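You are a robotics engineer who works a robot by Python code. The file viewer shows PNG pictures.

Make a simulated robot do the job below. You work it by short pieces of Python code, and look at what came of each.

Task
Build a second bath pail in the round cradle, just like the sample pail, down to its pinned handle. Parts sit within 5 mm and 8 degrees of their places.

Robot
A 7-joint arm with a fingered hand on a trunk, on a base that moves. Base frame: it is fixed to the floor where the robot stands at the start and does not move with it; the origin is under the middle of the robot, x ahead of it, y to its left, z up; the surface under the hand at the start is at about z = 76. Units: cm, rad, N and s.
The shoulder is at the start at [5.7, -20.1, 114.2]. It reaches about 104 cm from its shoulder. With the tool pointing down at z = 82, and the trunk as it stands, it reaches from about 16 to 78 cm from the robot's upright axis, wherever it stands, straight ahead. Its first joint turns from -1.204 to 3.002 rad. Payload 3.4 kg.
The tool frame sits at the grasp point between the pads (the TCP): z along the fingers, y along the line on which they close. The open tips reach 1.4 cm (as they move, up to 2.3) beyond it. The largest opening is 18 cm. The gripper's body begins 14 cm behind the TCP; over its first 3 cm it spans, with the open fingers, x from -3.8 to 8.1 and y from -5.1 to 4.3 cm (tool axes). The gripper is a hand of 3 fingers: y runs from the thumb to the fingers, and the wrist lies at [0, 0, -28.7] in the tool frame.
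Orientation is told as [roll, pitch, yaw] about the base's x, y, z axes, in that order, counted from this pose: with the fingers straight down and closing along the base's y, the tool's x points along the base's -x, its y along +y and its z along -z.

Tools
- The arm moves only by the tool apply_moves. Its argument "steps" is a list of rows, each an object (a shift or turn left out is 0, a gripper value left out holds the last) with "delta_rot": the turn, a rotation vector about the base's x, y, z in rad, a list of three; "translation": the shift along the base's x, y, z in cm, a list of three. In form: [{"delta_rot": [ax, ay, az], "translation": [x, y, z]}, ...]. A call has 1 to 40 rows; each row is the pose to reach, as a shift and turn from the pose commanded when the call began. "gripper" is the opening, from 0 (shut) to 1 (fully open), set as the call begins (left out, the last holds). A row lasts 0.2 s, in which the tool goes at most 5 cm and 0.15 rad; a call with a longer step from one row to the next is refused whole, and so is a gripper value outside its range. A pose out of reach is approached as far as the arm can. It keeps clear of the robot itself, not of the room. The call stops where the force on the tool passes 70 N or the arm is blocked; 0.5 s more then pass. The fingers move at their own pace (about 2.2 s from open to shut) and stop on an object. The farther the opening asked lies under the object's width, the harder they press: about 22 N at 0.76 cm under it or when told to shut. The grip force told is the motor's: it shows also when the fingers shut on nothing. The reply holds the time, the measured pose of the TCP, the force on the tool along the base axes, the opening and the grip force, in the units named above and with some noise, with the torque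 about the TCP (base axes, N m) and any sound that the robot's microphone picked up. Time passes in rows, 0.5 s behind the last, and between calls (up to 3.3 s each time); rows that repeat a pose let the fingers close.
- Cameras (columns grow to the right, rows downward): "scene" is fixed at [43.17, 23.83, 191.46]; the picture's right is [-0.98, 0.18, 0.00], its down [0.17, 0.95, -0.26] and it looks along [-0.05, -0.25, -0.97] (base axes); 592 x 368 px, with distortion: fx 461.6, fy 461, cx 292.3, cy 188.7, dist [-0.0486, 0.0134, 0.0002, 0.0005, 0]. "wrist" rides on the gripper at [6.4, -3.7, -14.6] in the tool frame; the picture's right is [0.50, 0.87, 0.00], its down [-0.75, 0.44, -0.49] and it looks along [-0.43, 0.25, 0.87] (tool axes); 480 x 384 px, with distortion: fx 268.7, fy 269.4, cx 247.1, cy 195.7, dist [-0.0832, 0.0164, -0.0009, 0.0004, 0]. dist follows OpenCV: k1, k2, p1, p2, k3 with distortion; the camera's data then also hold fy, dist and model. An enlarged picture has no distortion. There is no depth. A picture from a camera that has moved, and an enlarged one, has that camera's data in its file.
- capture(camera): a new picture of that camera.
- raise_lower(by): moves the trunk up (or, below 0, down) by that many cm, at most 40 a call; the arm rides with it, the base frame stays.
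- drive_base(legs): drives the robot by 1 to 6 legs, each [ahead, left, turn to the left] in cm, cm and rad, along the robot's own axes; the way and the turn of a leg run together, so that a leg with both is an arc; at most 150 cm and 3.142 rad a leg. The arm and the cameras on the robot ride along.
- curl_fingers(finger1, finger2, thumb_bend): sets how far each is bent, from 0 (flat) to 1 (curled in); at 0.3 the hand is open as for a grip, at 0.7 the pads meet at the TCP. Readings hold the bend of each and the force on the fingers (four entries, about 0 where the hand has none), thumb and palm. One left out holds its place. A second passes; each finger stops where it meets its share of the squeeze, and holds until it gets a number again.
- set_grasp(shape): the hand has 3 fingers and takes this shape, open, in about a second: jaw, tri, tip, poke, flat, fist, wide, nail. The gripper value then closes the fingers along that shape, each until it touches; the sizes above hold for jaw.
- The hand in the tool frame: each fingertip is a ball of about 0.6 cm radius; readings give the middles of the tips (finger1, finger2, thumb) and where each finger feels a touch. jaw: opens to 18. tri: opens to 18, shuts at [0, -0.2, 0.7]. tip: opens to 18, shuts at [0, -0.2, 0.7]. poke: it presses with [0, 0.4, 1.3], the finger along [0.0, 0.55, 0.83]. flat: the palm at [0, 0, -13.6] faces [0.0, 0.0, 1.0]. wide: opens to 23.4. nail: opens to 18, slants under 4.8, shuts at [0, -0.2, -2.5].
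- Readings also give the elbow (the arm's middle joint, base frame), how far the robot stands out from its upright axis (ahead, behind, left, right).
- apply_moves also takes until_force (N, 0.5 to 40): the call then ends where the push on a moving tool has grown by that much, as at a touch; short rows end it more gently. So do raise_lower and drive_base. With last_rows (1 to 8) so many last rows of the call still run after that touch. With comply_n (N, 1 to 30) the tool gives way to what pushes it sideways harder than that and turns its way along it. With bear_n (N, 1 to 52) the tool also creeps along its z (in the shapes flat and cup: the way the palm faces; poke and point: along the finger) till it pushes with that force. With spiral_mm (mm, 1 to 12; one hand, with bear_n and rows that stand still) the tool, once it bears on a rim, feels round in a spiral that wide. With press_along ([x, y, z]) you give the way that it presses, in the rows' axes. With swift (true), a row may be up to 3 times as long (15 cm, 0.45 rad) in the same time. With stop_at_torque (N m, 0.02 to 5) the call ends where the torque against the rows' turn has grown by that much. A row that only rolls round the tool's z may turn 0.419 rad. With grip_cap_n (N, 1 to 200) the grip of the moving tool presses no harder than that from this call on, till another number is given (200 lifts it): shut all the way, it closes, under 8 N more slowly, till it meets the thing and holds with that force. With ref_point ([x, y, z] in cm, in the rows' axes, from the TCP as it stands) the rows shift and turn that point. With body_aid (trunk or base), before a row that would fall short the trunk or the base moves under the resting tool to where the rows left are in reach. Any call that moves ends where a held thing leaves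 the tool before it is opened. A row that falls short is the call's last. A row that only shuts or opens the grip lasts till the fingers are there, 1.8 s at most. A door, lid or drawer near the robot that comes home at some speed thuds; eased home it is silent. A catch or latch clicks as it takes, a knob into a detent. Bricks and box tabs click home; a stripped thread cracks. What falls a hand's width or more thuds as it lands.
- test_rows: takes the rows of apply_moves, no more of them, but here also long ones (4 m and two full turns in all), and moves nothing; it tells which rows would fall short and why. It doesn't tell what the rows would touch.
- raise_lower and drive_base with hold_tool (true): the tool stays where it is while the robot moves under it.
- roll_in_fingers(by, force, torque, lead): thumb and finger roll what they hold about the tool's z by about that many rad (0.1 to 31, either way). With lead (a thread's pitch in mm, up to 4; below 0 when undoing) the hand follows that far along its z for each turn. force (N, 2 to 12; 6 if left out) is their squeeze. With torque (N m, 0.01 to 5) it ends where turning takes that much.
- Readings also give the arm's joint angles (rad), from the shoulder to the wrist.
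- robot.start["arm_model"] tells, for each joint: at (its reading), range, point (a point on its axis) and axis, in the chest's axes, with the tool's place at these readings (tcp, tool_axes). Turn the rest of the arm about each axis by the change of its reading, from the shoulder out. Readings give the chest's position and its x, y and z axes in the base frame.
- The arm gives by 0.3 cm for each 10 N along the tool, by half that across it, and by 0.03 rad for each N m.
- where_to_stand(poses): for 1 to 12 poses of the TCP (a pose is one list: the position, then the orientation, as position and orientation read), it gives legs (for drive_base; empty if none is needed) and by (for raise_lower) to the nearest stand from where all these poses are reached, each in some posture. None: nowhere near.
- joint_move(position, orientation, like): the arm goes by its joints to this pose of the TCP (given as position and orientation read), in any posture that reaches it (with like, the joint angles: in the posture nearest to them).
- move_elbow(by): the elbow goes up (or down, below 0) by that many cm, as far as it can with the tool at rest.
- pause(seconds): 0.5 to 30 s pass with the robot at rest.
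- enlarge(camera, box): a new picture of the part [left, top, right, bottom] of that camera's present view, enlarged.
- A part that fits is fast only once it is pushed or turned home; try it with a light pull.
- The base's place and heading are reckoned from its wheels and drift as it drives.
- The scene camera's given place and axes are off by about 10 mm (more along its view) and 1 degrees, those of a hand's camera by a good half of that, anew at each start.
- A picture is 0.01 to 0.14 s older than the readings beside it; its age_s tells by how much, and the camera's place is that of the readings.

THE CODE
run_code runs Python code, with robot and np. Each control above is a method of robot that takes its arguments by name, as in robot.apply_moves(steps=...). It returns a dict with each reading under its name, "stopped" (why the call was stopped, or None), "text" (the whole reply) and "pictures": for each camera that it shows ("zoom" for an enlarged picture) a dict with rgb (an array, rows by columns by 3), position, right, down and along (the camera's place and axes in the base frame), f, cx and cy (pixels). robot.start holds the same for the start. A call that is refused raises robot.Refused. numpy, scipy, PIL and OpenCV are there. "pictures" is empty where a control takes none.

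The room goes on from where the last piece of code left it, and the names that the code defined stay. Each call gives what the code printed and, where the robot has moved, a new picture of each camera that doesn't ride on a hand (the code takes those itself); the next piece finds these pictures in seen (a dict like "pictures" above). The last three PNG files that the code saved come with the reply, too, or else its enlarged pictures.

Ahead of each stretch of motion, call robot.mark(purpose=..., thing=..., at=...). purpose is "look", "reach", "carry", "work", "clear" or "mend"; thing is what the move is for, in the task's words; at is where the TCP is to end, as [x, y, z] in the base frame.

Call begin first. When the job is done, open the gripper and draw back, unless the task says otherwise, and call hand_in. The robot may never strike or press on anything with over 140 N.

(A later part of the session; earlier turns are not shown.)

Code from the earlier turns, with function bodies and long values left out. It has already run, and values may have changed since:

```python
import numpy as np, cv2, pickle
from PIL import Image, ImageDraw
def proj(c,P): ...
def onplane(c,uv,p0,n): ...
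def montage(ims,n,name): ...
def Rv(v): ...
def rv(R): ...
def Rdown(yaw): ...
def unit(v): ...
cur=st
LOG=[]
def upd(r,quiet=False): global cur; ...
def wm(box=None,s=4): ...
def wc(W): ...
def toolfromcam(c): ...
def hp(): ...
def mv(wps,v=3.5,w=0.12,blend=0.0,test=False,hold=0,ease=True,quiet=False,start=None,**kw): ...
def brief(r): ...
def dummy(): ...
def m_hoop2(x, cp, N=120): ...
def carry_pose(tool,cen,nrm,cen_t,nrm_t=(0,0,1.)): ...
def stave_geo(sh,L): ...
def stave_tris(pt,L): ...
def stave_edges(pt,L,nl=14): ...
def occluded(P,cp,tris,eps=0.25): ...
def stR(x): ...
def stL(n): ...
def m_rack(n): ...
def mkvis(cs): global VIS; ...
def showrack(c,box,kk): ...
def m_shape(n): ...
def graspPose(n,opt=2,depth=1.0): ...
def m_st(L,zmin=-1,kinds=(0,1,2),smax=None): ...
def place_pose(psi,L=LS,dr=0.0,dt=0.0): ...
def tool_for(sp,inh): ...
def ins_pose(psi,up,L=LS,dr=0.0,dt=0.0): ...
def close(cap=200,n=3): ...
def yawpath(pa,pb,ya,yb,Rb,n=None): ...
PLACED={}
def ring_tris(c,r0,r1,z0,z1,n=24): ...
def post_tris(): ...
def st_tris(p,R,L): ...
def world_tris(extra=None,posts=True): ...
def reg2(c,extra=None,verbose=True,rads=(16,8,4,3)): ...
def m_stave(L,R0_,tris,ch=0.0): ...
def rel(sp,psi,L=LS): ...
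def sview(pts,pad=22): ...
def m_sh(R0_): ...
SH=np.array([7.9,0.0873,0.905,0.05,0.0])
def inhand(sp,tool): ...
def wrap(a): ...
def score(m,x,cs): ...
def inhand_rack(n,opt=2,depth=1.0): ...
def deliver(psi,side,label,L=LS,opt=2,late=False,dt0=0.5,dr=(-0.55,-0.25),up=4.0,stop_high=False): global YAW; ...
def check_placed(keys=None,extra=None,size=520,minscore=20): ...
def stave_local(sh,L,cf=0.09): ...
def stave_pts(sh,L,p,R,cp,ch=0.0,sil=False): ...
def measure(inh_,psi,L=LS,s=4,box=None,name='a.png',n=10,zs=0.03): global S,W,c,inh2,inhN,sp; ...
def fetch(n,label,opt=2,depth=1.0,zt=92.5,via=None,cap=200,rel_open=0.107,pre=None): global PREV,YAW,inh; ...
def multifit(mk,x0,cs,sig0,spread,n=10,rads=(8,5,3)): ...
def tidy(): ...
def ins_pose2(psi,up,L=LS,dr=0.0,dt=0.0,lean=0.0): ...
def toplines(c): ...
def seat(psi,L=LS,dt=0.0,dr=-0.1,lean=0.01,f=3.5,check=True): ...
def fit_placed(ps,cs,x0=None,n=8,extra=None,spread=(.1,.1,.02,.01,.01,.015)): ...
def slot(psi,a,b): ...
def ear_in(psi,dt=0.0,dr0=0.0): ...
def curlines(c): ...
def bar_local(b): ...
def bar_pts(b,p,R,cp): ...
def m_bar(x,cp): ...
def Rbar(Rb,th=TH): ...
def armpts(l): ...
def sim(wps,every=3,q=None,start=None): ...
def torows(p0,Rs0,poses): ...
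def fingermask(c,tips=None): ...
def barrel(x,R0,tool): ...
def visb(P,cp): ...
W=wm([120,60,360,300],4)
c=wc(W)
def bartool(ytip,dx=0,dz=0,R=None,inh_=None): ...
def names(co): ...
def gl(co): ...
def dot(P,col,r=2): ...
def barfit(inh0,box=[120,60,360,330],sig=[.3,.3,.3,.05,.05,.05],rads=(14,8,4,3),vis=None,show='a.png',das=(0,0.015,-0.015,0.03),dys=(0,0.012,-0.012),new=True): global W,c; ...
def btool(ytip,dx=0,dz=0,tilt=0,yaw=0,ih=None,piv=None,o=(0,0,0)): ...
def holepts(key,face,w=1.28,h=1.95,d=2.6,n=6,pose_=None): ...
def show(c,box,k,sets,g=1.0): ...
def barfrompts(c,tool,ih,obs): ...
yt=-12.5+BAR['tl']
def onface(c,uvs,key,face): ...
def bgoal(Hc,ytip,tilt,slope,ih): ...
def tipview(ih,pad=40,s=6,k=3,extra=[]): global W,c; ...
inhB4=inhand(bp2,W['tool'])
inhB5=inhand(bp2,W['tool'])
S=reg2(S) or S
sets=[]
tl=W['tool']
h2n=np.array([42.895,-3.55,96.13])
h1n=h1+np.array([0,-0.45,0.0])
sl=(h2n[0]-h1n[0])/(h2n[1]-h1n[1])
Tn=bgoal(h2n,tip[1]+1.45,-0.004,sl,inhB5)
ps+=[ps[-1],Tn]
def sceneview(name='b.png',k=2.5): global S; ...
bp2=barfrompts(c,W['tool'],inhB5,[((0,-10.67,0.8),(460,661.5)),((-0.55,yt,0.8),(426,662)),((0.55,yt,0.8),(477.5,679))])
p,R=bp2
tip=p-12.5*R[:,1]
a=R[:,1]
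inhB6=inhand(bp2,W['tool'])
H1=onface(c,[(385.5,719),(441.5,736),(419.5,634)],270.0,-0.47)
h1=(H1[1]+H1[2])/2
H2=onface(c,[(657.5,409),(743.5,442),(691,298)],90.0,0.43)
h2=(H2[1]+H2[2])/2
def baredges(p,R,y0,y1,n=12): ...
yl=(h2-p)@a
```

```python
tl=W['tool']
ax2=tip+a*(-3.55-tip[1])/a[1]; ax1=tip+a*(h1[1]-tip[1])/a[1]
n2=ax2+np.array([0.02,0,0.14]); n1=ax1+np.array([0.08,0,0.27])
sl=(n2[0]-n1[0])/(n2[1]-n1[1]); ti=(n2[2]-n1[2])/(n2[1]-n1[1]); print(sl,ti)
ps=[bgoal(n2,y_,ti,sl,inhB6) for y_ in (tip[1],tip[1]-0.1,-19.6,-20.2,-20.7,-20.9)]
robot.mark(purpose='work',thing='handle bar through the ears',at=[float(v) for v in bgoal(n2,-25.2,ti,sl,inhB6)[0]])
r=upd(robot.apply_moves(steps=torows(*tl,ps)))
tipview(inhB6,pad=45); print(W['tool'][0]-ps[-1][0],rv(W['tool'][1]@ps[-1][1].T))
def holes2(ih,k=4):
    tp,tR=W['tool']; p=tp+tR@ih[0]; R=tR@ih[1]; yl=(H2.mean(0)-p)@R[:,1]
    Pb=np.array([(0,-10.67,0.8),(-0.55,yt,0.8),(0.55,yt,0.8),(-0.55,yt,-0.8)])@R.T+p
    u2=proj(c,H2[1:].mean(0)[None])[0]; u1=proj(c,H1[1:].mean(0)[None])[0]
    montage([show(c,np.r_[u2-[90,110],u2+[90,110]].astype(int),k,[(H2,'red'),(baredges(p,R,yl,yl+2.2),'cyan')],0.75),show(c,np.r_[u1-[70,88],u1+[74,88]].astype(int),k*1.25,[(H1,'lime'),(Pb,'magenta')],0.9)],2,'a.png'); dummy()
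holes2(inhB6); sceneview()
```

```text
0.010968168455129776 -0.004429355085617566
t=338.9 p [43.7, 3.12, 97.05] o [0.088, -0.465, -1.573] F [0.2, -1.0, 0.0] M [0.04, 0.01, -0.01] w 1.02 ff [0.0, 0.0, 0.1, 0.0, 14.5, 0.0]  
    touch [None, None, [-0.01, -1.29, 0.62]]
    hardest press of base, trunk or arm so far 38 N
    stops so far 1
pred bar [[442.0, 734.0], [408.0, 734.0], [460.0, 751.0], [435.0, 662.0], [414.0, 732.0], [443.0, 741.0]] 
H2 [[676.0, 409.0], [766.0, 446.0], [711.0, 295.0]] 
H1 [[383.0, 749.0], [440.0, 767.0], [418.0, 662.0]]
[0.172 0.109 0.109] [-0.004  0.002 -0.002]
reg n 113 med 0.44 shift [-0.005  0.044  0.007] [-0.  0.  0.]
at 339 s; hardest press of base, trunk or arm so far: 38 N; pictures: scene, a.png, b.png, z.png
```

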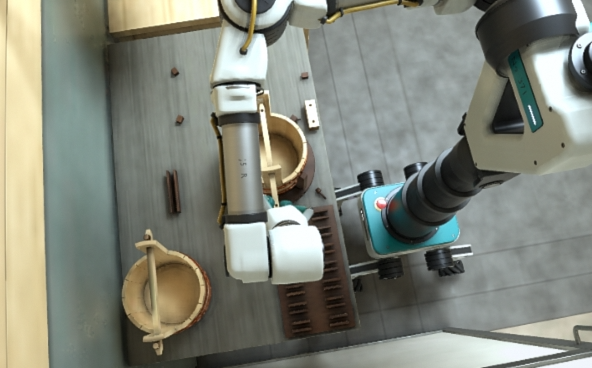

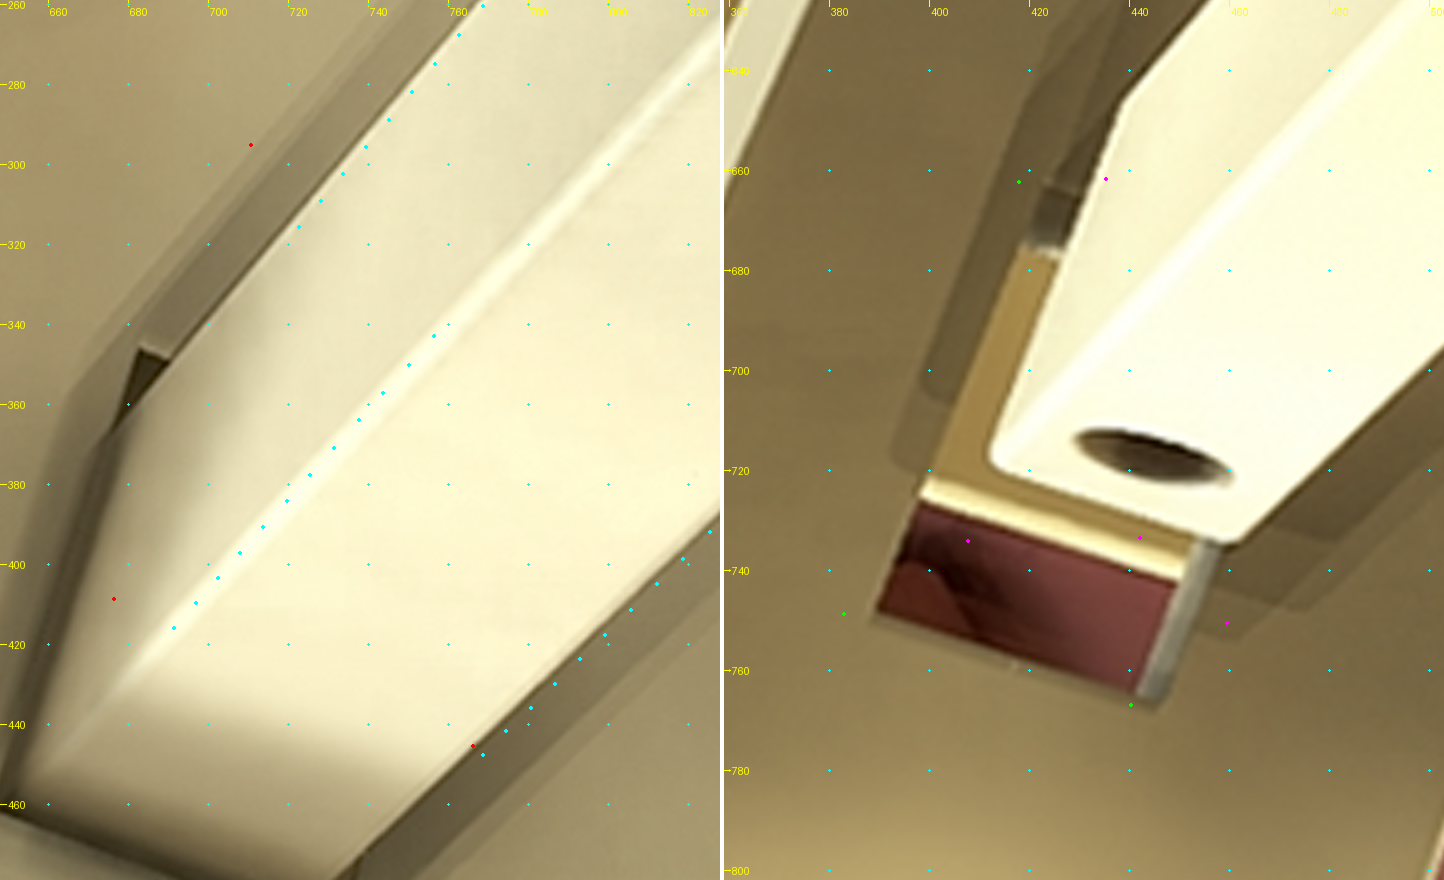

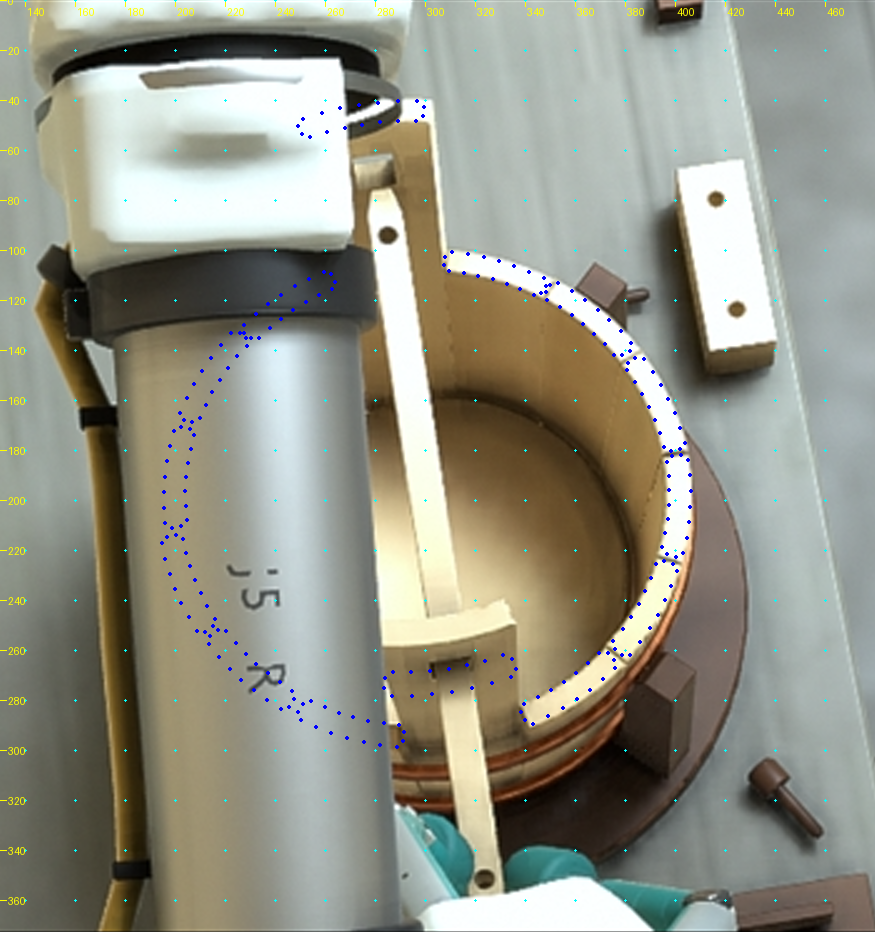

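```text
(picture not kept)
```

```python
bp2=barfrompts(c,W['tool'],inhB6,[((0,-10.67,0.8),(445,717.2)),((-0.55,yt,0.8),(411,718.5)),((0.55,yt,0.8),(462,735.5))])
p,R=bp2; tip=p-12.5*R[:,1]; a=R[:,1]; print('tip',tip,'axis',R[:,1],'roll',R[2,0]); inhB7=inhand(bp2,W['tool'])
H1=onface(c,[(388,750),(445,768.5),(423,661.5)],270.0,-0.47); h1=(H1[1]+H1[2])/2; print('w',np.linalg.norm(H1[0]-H1[1]),'h',np.linalg.norm(H1[0]-H1[2]),'cen',h1)
print('axis at hole1',tip+a*(h1[1]-tip[1])/a[1]-h1)
for y_ in (-4.3,-4.45,-4.6):
    Hh=np.array([onplane(c,u,np.array([43,y_,96]),unit(np.array([0.014,1,-0.02]))) for u in [(646,461),(733,495),(682,344.5)]]); hh=(Hh[1]+Hh[2])/2
    print(y_,'w',np.linalg.norm(Hh[0]-Hh[1]).round(2),'h',np.linalg.norm(Hh[0]-Hh[2]).round(2),hh,'axis',tip+a*(hh[1]-tip[1])/a[1]-hh)
yl=(np.array([43,-4.45,96])-p)@a
show(c,[610,310,790,520],5,[(baredges(p,R,yl,yl+2.2),'cyan')],0.75).save('a.png'); dummy()
for L_ in LOG[-6:]: print(L_['position'],L_['joint angles'],L_['chest position'],L_['robot x, y, heading'])
```

```text
d pitch,yaw [ 0.015 -0.003] res [-0.   0.9 -0.2 -0.2  0.2 -0.6]
tip [ 42.595 -20.787  95.996] axis [0.016 1.    0.006] roll -0.002312940065717409
w 1.2613505197532047 h 1.987086136115837 cen [ 42.663 -21.408  96.071]
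axis at hole1 [-0.078  0.    -0.079]
-4.3 w 1.27 h 1.9 [42.809 -4.292 96.259] axis [ 0.046  0.    -0.159]
-4.45 w 1.28 h 1.92 [42.842 -4.444 96.174] axis [ 0.011  0.    -0.076]
-4.6 w 1.29 h 1.93 [42.874 -4.596 96.089] axis [-0.024 -0.     0.008]
[61.22, -27.93, 83.48] [1.388, 0.499, -1.791, 0.927, -1.737, 1.499, -2.162] [0.69, -0.64, 131.67] [-0.14, -0.12, -0.0]
[43.82, 21.96, 99.34] [1.58, -0.346, -1.7, 1.033, -1.66, 1.759, -1.78] [0.61, -0.07, 131.83] [-0.14, -0.13, -0.0]
[44.02, 20.8, 98.72] [1.574, -0.354, -1.723, 1.012, -1.66, 1.784, -1.796] [0.61, -0.09, 131.83] [-0.14, -0.12, -0.0]
[43.72, 3.41, 97.06] [1.66, 0.037, -1.841, 1.527, -1.613, 1.742, -1.682] [0.76, -0.21, 130.8] [-0.14, -0.12, -0.0]
[43.79, 4.84, 96.84] [1.653, -0.007, -1.843, 1.491, -1.613, 1.749, -1.676] [0.75, -0.18, 130.8] [-0.14, -0.12, -0.0]
[43.7, 3.12, 97.05] [1.66, 0.031, -1.85, 1.525, -1.613, 1.754, -1.679] [0.76, -0.21, 130.8] [-0.14, -0.12, -0.0]
at 339 s; hardest press of base, trunk or arm so far: 38 N; pictures: a.png, z.png
```

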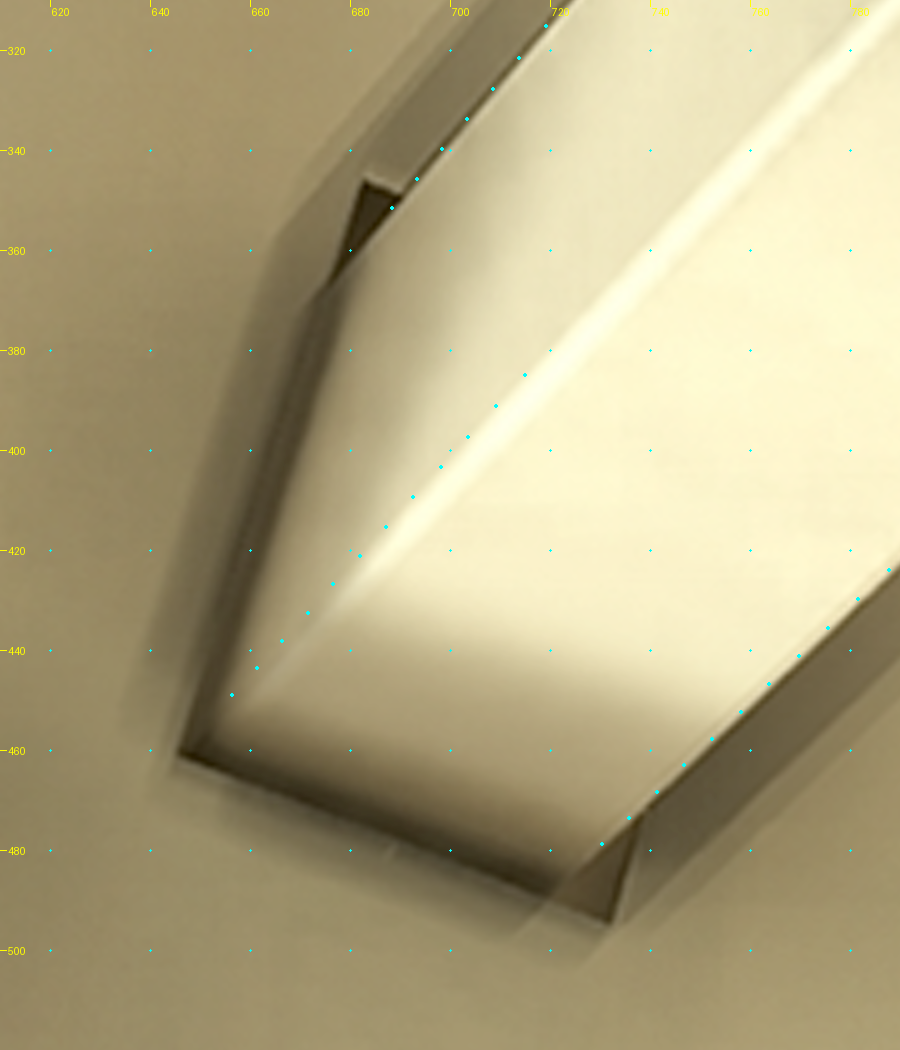

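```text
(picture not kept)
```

```python
tl=W['tool']
ax2=tip+a*(-4.95-tip[1])/a[1]; ax1=tip+a*(h1[1]-tip[1])/a[1]
n2=ax2+np.array([0.0,0,0.07]); n1=ax1+np.array([0.07,0,0.16])
sl=(n2[0]-n1[0])/(n2[1]-n1[1]); ti=(n2[2]-n1[2])/(n2[1]-n1[1]); print(sl,ti)
ps=[bgoal(n2,y_,ti,sl,inhB7) for y_ in (-20.95,-21.3,-21.8,-22.3,-22.8,-23.1)]
r=upd(robot.apply_moves(steps=torows(*tl,ps)))
tipview(inhB7,pad=45); print(W['tool'][0]-ps[-1][0],rv(W['tool'][1]@ps[-1][1].T))
Image.fromarray(W['rgb']).save('a.png'); sceneview()
```

```text
0.011483626008243967 0.0008009243915274176
t=340.4 p [43.7, 0.83, 97.12] o [0.093, -0.468, -1.571] F [0.0, 1.0, -0.5] M [0.05, 0.01, 0.02] w 1.02 ff [0.1, 0.0, 0.1, 0.0, 14.3, 0.0]  
    touch [None, None, [0.01, -1.28, 0.63]]
    hardest press of base, trunk or arm so far 38 N
    stops so far 1
pred bar [[427.0, 796.0], [393.0, 796.0], [444.0, 813.0], [420.0, 724.0], [399.0, 794.0], [428.0, 803.0]] 
H2 [[731.0, 409.0], [827.0, 450.0], [763.0, 290.0]] 
H1 [[392.0, 795.0], [451.0, 814.0], [428.0, 702.0]]
[-0.049 -0.002  0.006] [ 0.001 -0.002  0.003]
reg n 110 med 0.7 shift [-0.018  0.014 -0.029] [-0.  0.  0.]
at 340 s; hardest press of base, trunk or arm so far: 38 N; pictures: scene, a.png, b.png, z.png
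```

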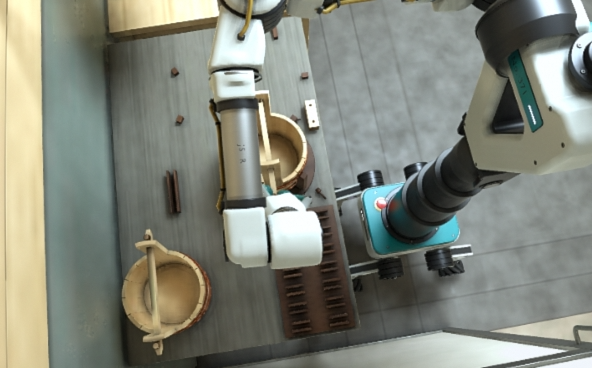

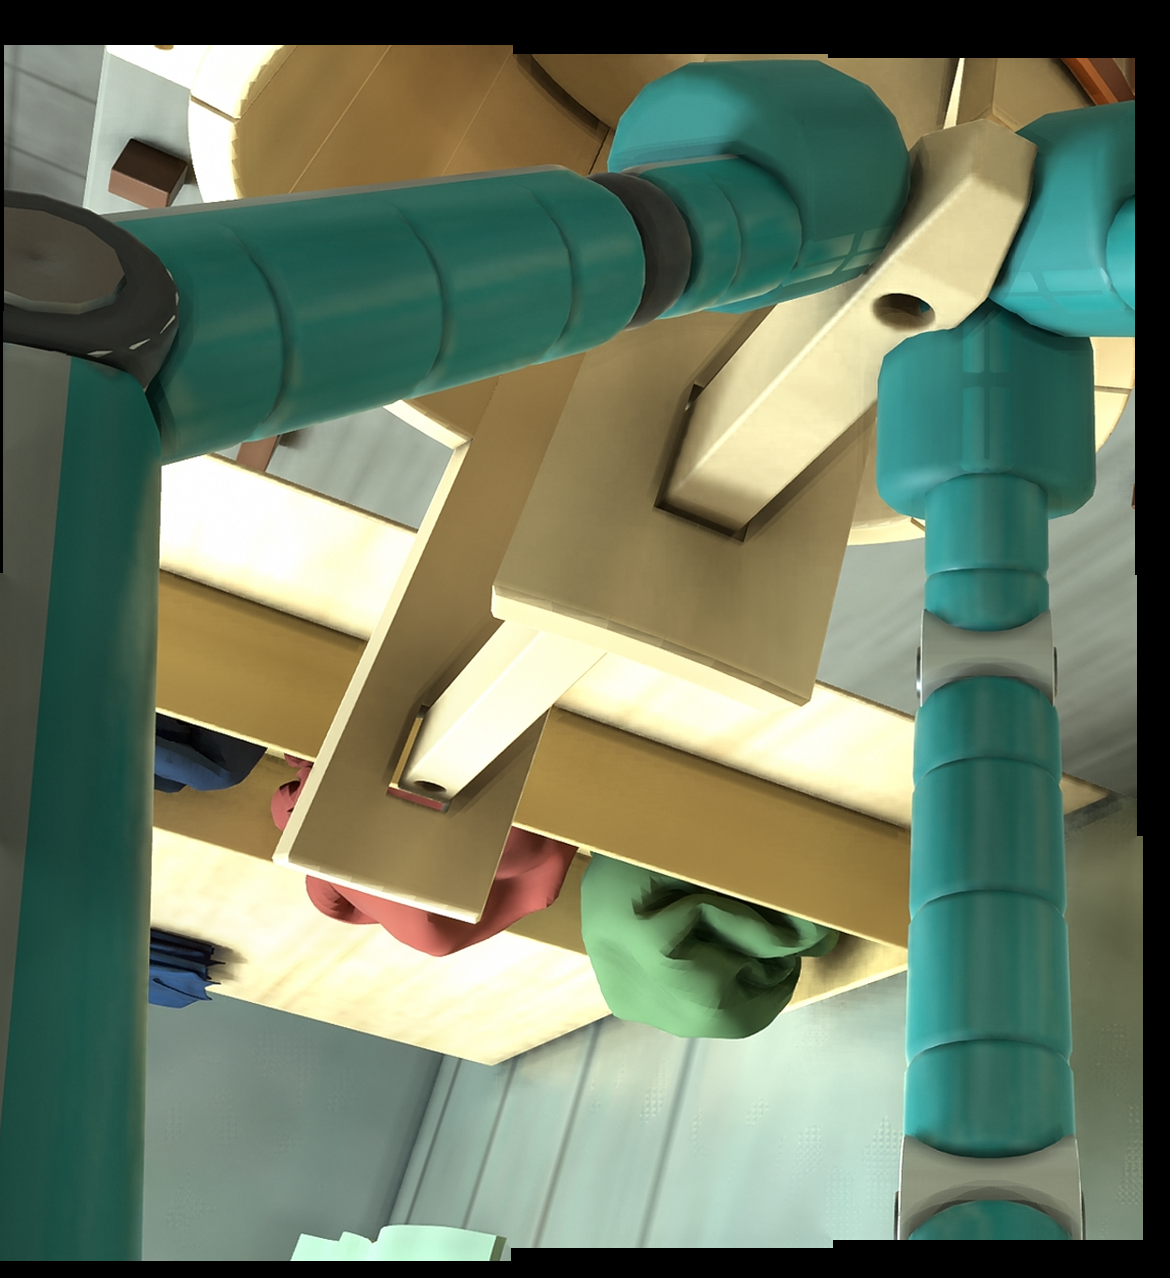

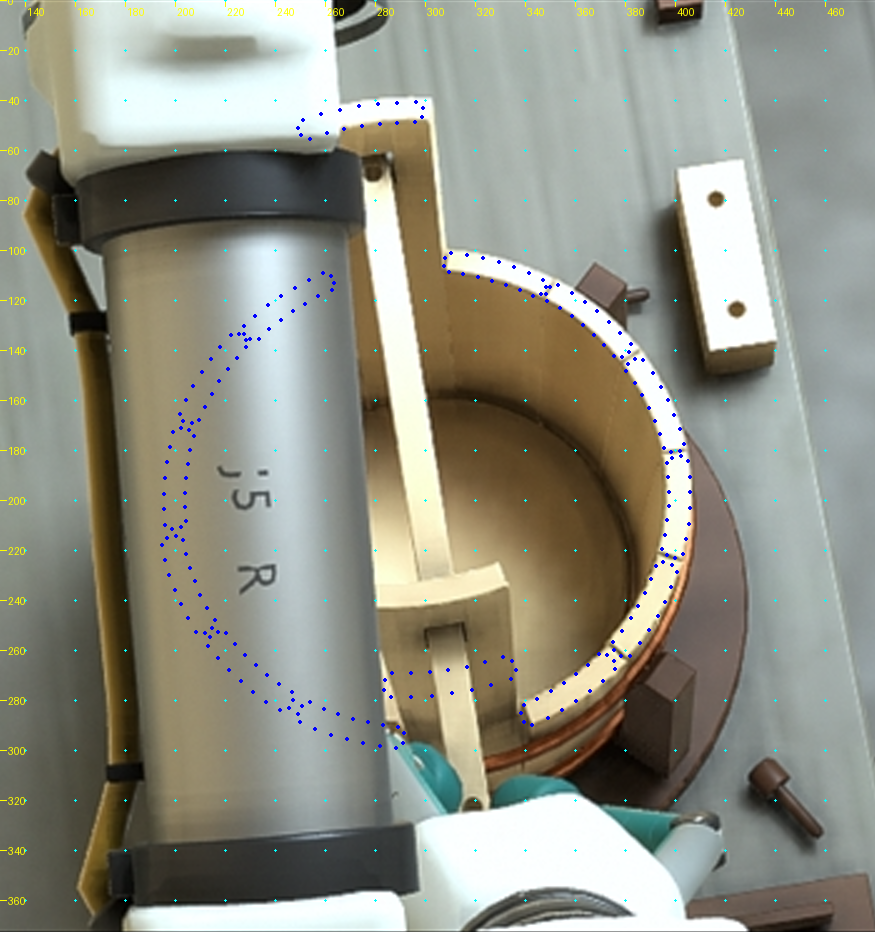

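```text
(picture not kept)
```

```python
bp2=barfrompts(c,W['tool'],inhB7,[((0,-10.67,0.8),(429,787))])
p,R=bp2; tip=p-12.5*R[:,1]; a=R[:,1]; print('tip',tip,'axis',R[:,1],'roll',R[2,0]); inhB8=inhand(bp2,W['tool'])
for y_ in (-5.5,-5.7,-5.9):
    Hh=np.array([onplane(c,u,np.array([43,y_,96]),unit(np.array([0.014,1,0.06]))) for u in [(654,506),(744,541),(693,383)]]); hh=(Hh[1]+Hh[2])/2
    print(y_,'w',np.linalg.norm(Hh[0]-Hh[1]).round(2),'h',np.linalg.norm(Hh[0]-Hh[2]).round(2),hh,'axis',tip+a*(hh[1]-tip[1])/a[1]-hh)
yl=(np.array([43,-5.7,96])-p)@a
S2=sview([[39,-9,99],[47,-2,89],[43,0,80]],6)
montage([show(c,[620,350,800,570],4,[(baredges(p,R,yl,yl+2.2),'cyan')],0.75),show(S2,[130,0,480,S2['rgb'].shape[0]],2.4,[],0.8)],2,'a.png')
Wf=wm(None,3); Image.fromarray(Wf['rgb']).save('b.png'); dummy()
```

```text
d pitch,yaw [ 0.009 -0.001] res [-0.  0.]
tip [ 42.641 -23.1    95.923] axis [0.009 1.    0.011] roll 0.0014761946785552759
-5.5 w 1.28 h 1.89 [42.745 -5.512 96.261] axis [ 0.06   0.    -0.151]
-5.7 w 1.29 h 1.91 [42.79  -5.706 96.148] axis [ 0.013  0.    -0.039]
-5.9 w 1.3 h 1.93 [42.836 -5.9   96.034] axis [-0.035 -0.     0.072]
at 340 s; hardest press of base, trunk or arm so far: 38 N; pictures: a.png, b.png, z.png
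```

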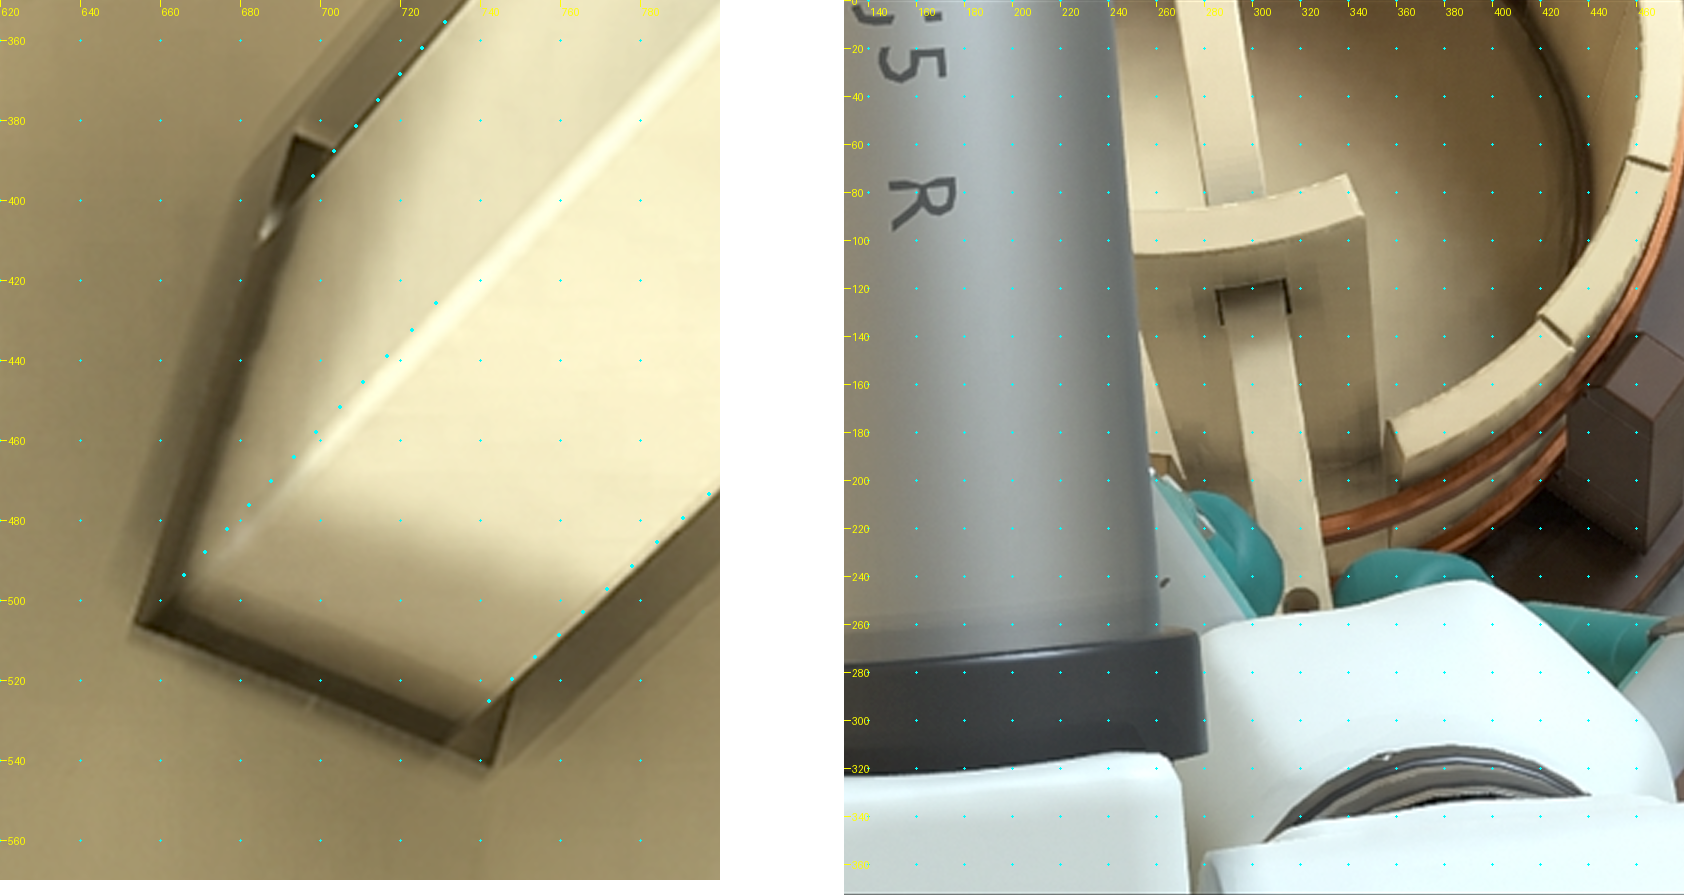

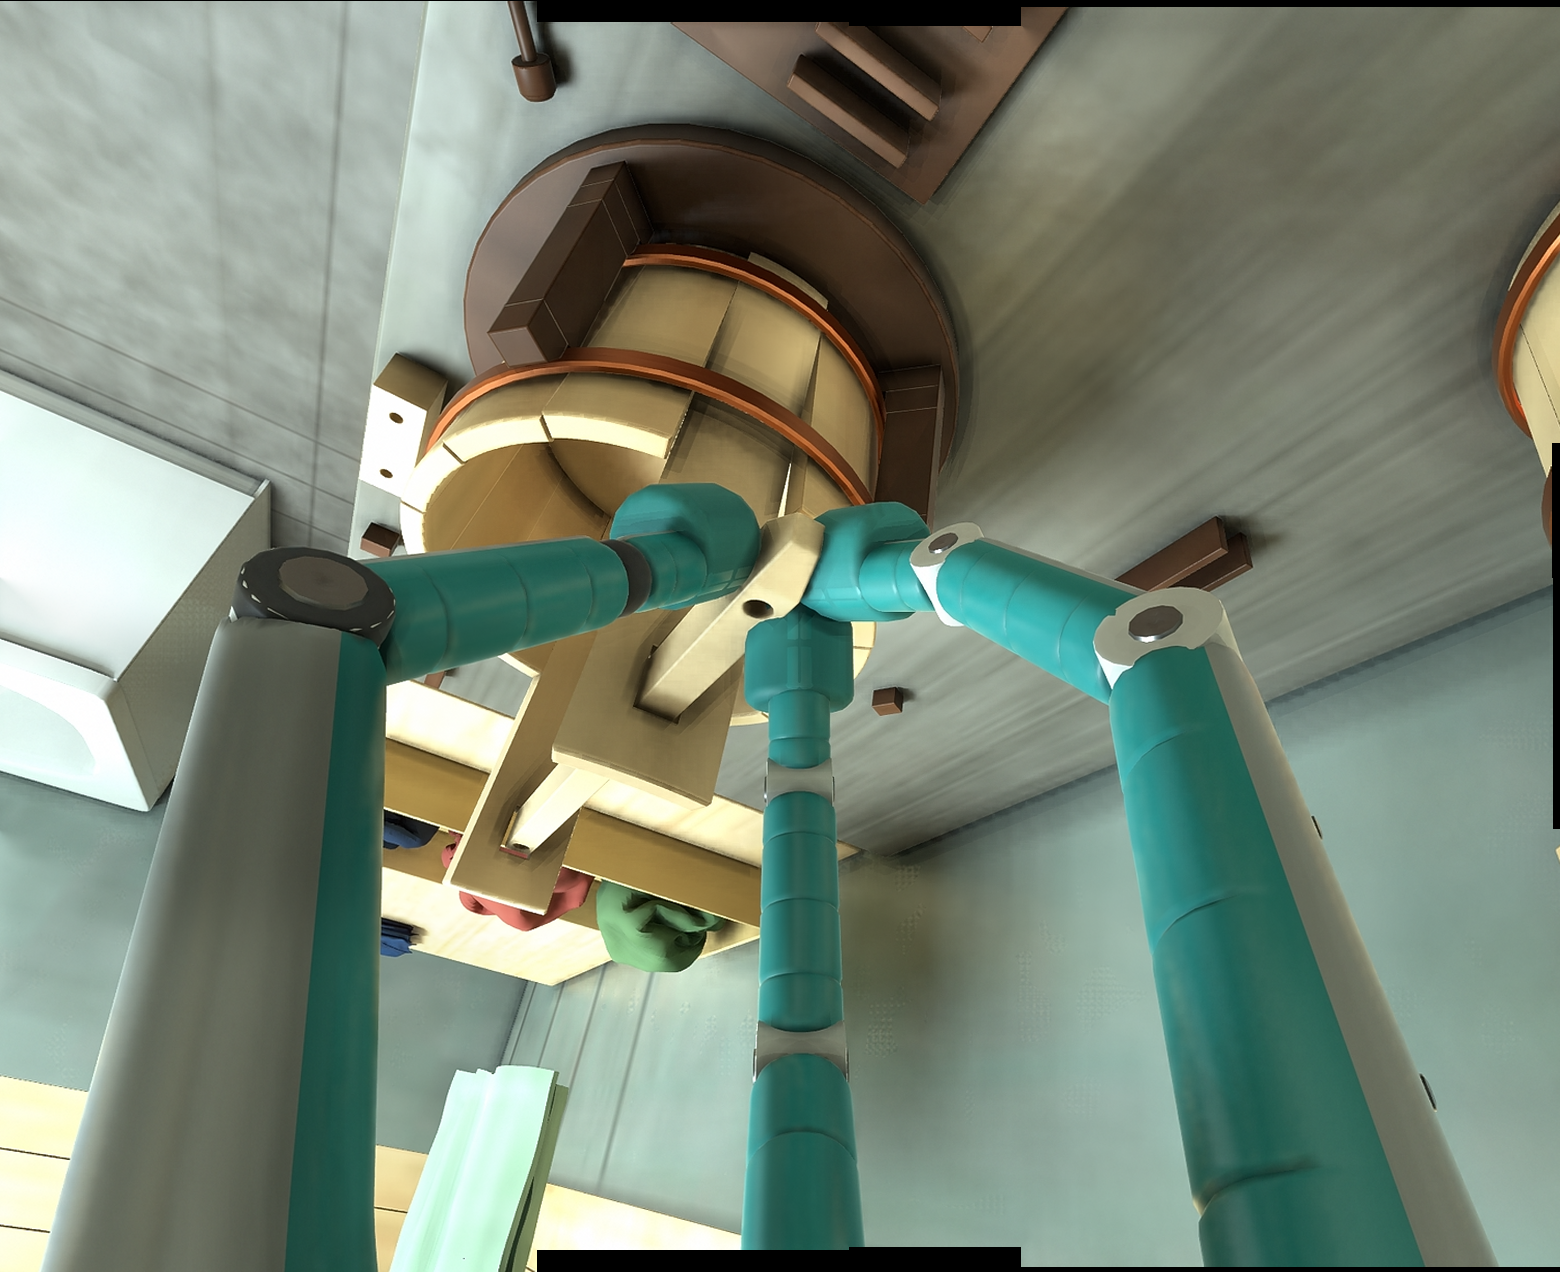

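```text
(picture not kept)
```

```python
D=[]
for L_ in LOG:
    if 'bend' in L_ and 'fingertips' in L_:
        for i in range(3):
            t=np.array(L_['fingertips'][i]); D.append((L_['bend'][i],np.hypot(t[0],t[1]),t[2],i,L_['shape'],max(L_['finger forces'])))
D.sort(key=lambda d:d[0]); last=None
for d in D:
    if d[5]<0.5 and (last is None or d[0]-last>0.012): print(np.round(d[:3],2),d[3:]); last=d[0]
print(cur['text'])
```

```text
[ 0.11 12.34 -0.87] (0, 'wide', 0.1)
[ 0.23 10.72  0.03] (0, 'wide', 0.1)
[0.3  9.62 0.72] (0, 'jaw', 0.1)
[ 0.32 10.71  0.11] (2, 'wide', 0.1)
[0.34 8.73 0.79] (0, 'jaw', 0.1)
[0.5  5.23 0.63] (0, 'jaw', 0.1)
[0.58 3.33 0.66] (0, 'jaw', 0.1)
[0.6  2.72 0.71] (0, 'jaw', 0.1)
[0.63 2.26 0.67] (0, 'wide', 0.1)
[0.65 1.81 0.64] (0, 'wide', 0.1)
[0.69 0.93 0.69] (0, 'fingers', 0.1)
clock: 340.4
position: [43.7, 0.83, 97.12]
orientation: [0.093, -0.468, -1.571]
wrist_force: [0.0, 1.0, -0.5]
moment: [0.05, 0.01, 0.02]
grip_width: 1.02
finger_force: 15.8
shape: wide
bend: [0.71, 0.7, 0.64]
finger forces: [0.1, 0.0, 0.1, 0.0, 14.3, 0.0]
fingertips: [[0.32, 0.2, 0.72], [-0.44, 0.21, 0.77], [-0.01, -1.69, 0.6]]
touch: [-, -, [0.01, -1.28, 0.63]]
joint angles: [1.669, 0.084, -1.859, 1.587, -1.623, 1.749, -1.677]
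elbow: [40.56, -20.39, 133.12]
joints allow a turn about the tool's z of: [4.712, -1.222]
trunk travel left (down, up): [-41.4, 12.9]
robot x, y, heading: [-0.14, -0.12, -0.0]
stands out: [52.1, 25.6, 23.9, 27.5]
chest position: [0.76, -0.24, 130.8]
chest axes: [[0.9999, 0.0017, -0.0143], [-0.0017, 1.0, 0.0016], [0.0143, -0.0016, 0.9999]]
hardest press of base, trunk or arm so far: 38 N
stops so far: 1
at 340 s; hardest press of base, trunk or arm so far: 38 N; pictures: none, as the robot has not moved
```

```python
robot.mark(purpose='mend',thing='left ear stave, tipped inward by the handle bar',at=[42.8,-6.4,96.7])
r=upd(robot.curl_fingers(finger1=0.655,finger2=0.655,thumb_bend=0.28)); print(r['fingertips'],r['bend'])
tipview(inhB8,pad=60); Image.fromarray(W['rgb']).save('a.png'); sceneview()
```

```text
t=341.8 p [43.7, 0.83, 97.13] o [0.093, -0.47, -1.571] F [-0.03, 0.03, -0.36] M [-0.02, -0.01, 0.01] w 7.69 ff [0.0, 0.0, 0.1, 0.0, 0.0, 0.0]  
    hardest press of base, trunk or arm so far 38 N
    stops so far 1
[[1.44, 0.94, 0.74], [-1.5, 0.94, 0.72], [0.0, -8.22, 0.88]] [0.65, 0.65, 0.35]
pred bar [[513.0, 877.0], [479.0, 877.0], [530.0, 894.0], [507.0, 805.0], [485.0, 874.0], [514.0, 884.0]] 
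H2 [[816.0, 497.0], [912.0, 539.0], [849.0, 378.0]] 
H1 [[477.0, 883.0], [537.0, 902.0], [513.0, 791.0]]
reg n 111 med 0.54 shift [-0.01   0.023 -0.011] [-0.  0.  0.]
at 342 s; hardest press of base, trunk or arm so far: 38 N; pictures: scene, a.png, b.png, z.png
```

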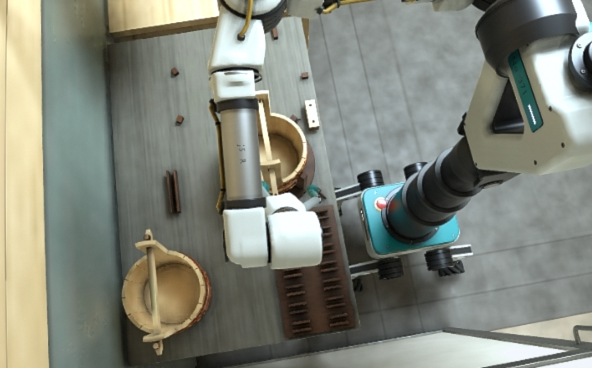

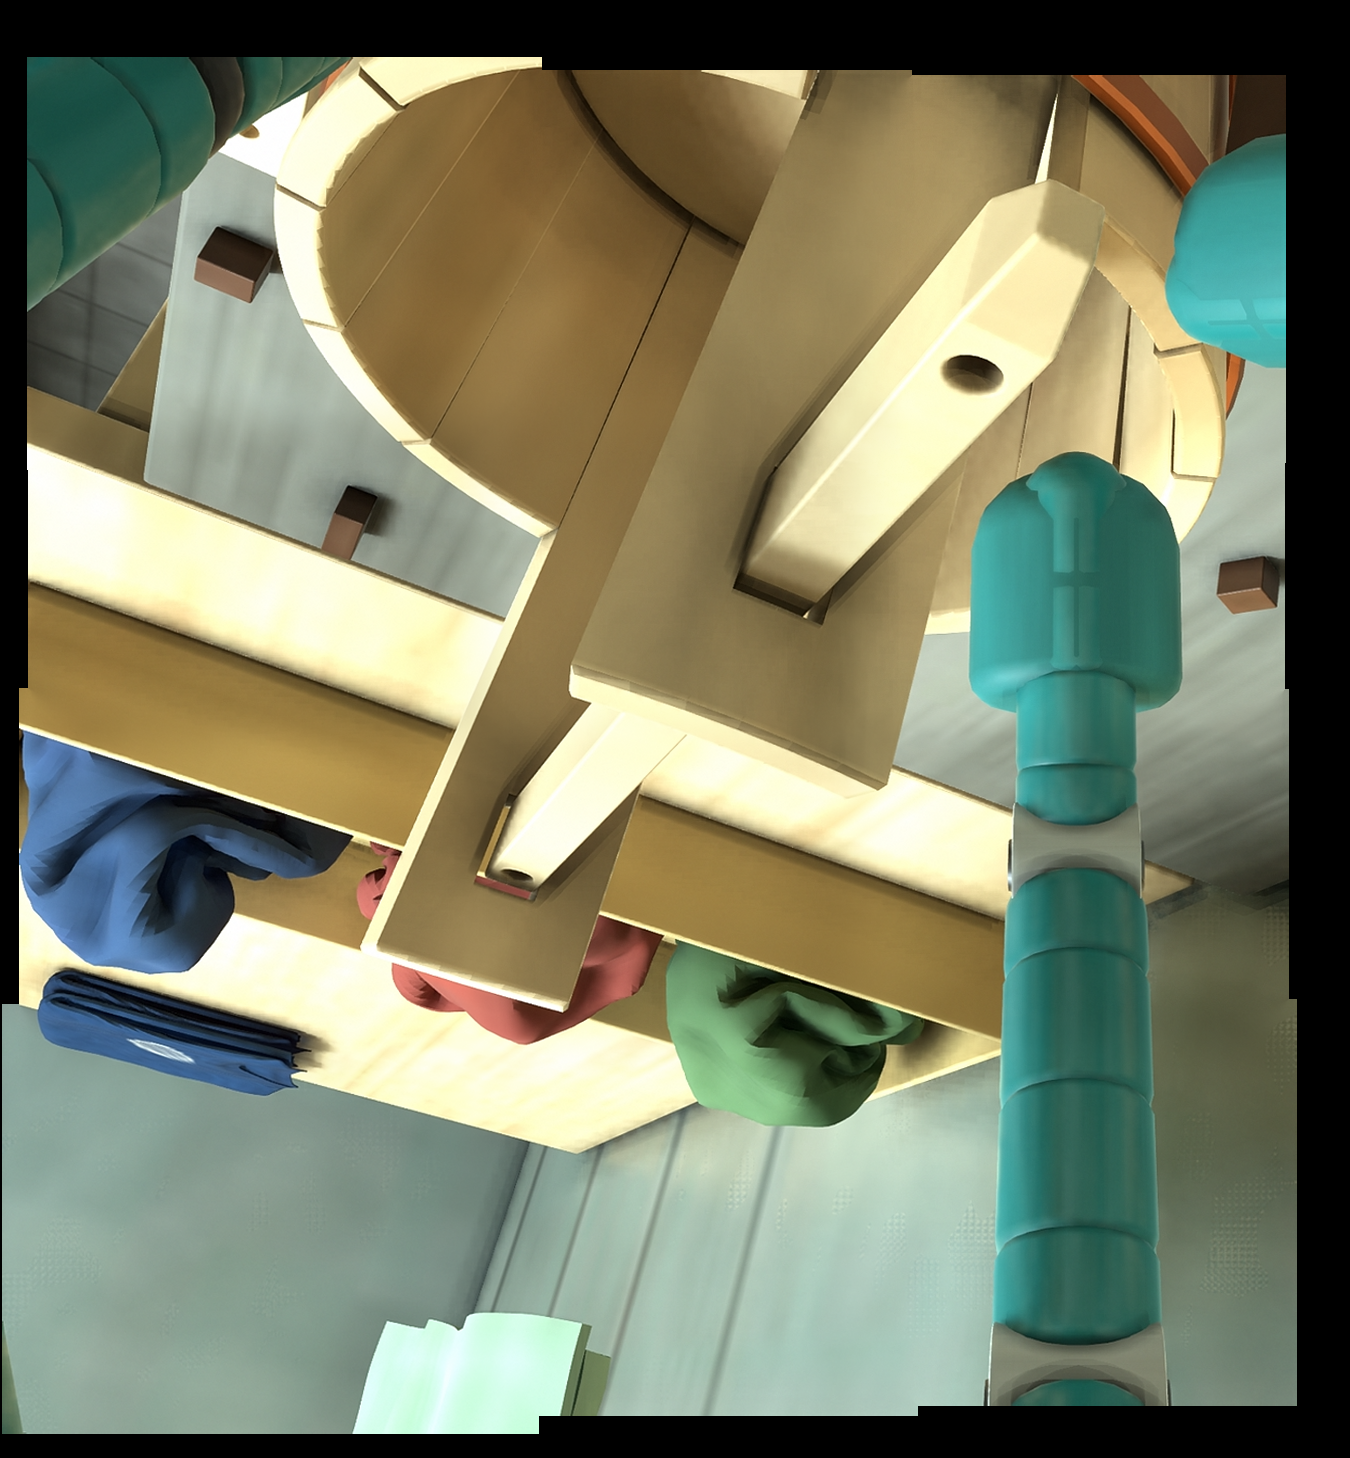

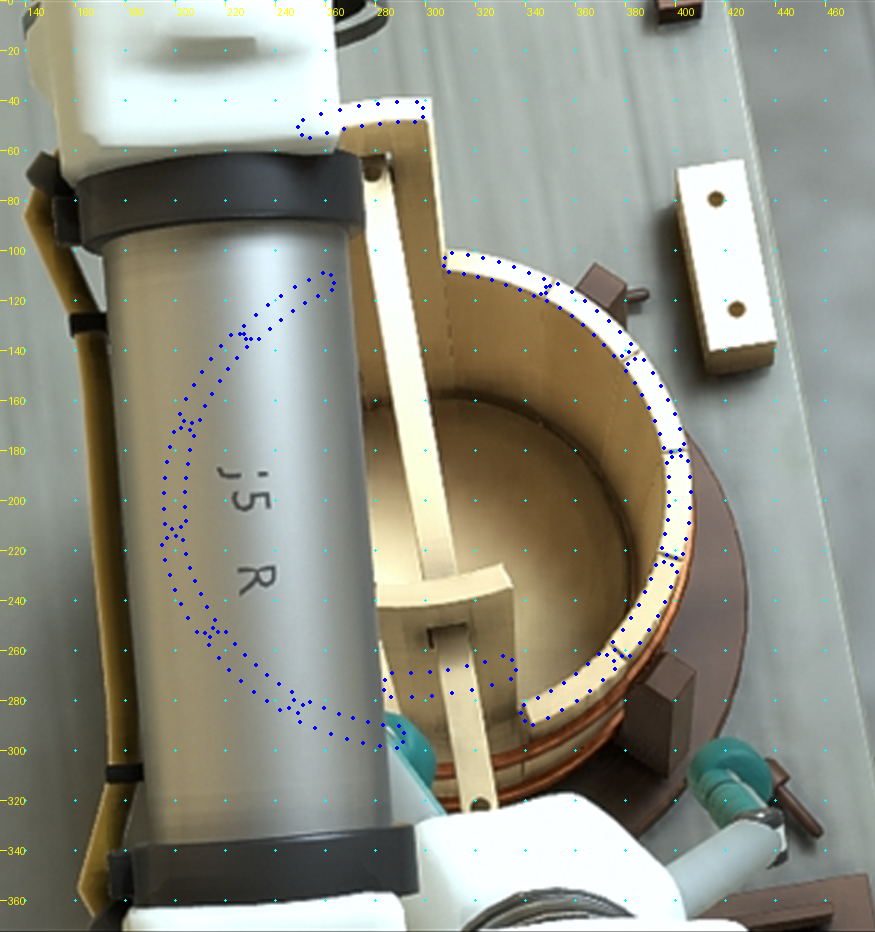

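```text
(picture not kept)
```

```python
tl=hp(); Rh=Rdown(np.pi-0.005)
Th=(np.array([42.68,-7.25,101.2]),Rh)
wps=[(tl[0]+[0,0,2.2],tl[1]),(np.array([43.3,-1.5,102.0]),Rv(0.35*rv(Rh@tl[1].T))@tl[1]),Th]
if mv(wps,v=2.0,w=0.14,blend=0.6,test=True):
    r=mv(wps,v=2.0,w=0.14,blend=0.6); print(r['fingertips'],r['bend'])
    W=wm(None,3); W['tool']=toolfromcam(W); c=wc(W); Image.fromarray(W['rgb']).save('a.png'); dummy()
```

```text
14 every row is in reach
t=345.2 p [42.82, -7.37, 101.18] o [0.0, 0.001, 3.132] F [-0.7, -0.5, 0.5] M [-0.01, -0.02, 0.01] w 9.42 ff [0.1, 0.0, 0.0, 0.0, 0.1, 0.0]  
    hardest press of base, trunk or arm so far 38 N
    stops so far 1
[[1.44, 0.94, 0.74], [-1.5, 0.94, 0.72], [0.04, -9.93, 0.66]] [0.65, 0.65, 0.27]
at 345 s; hardest press of base, trunk or arm so far: 38 N; pictures: scene, a.png, z.png
```

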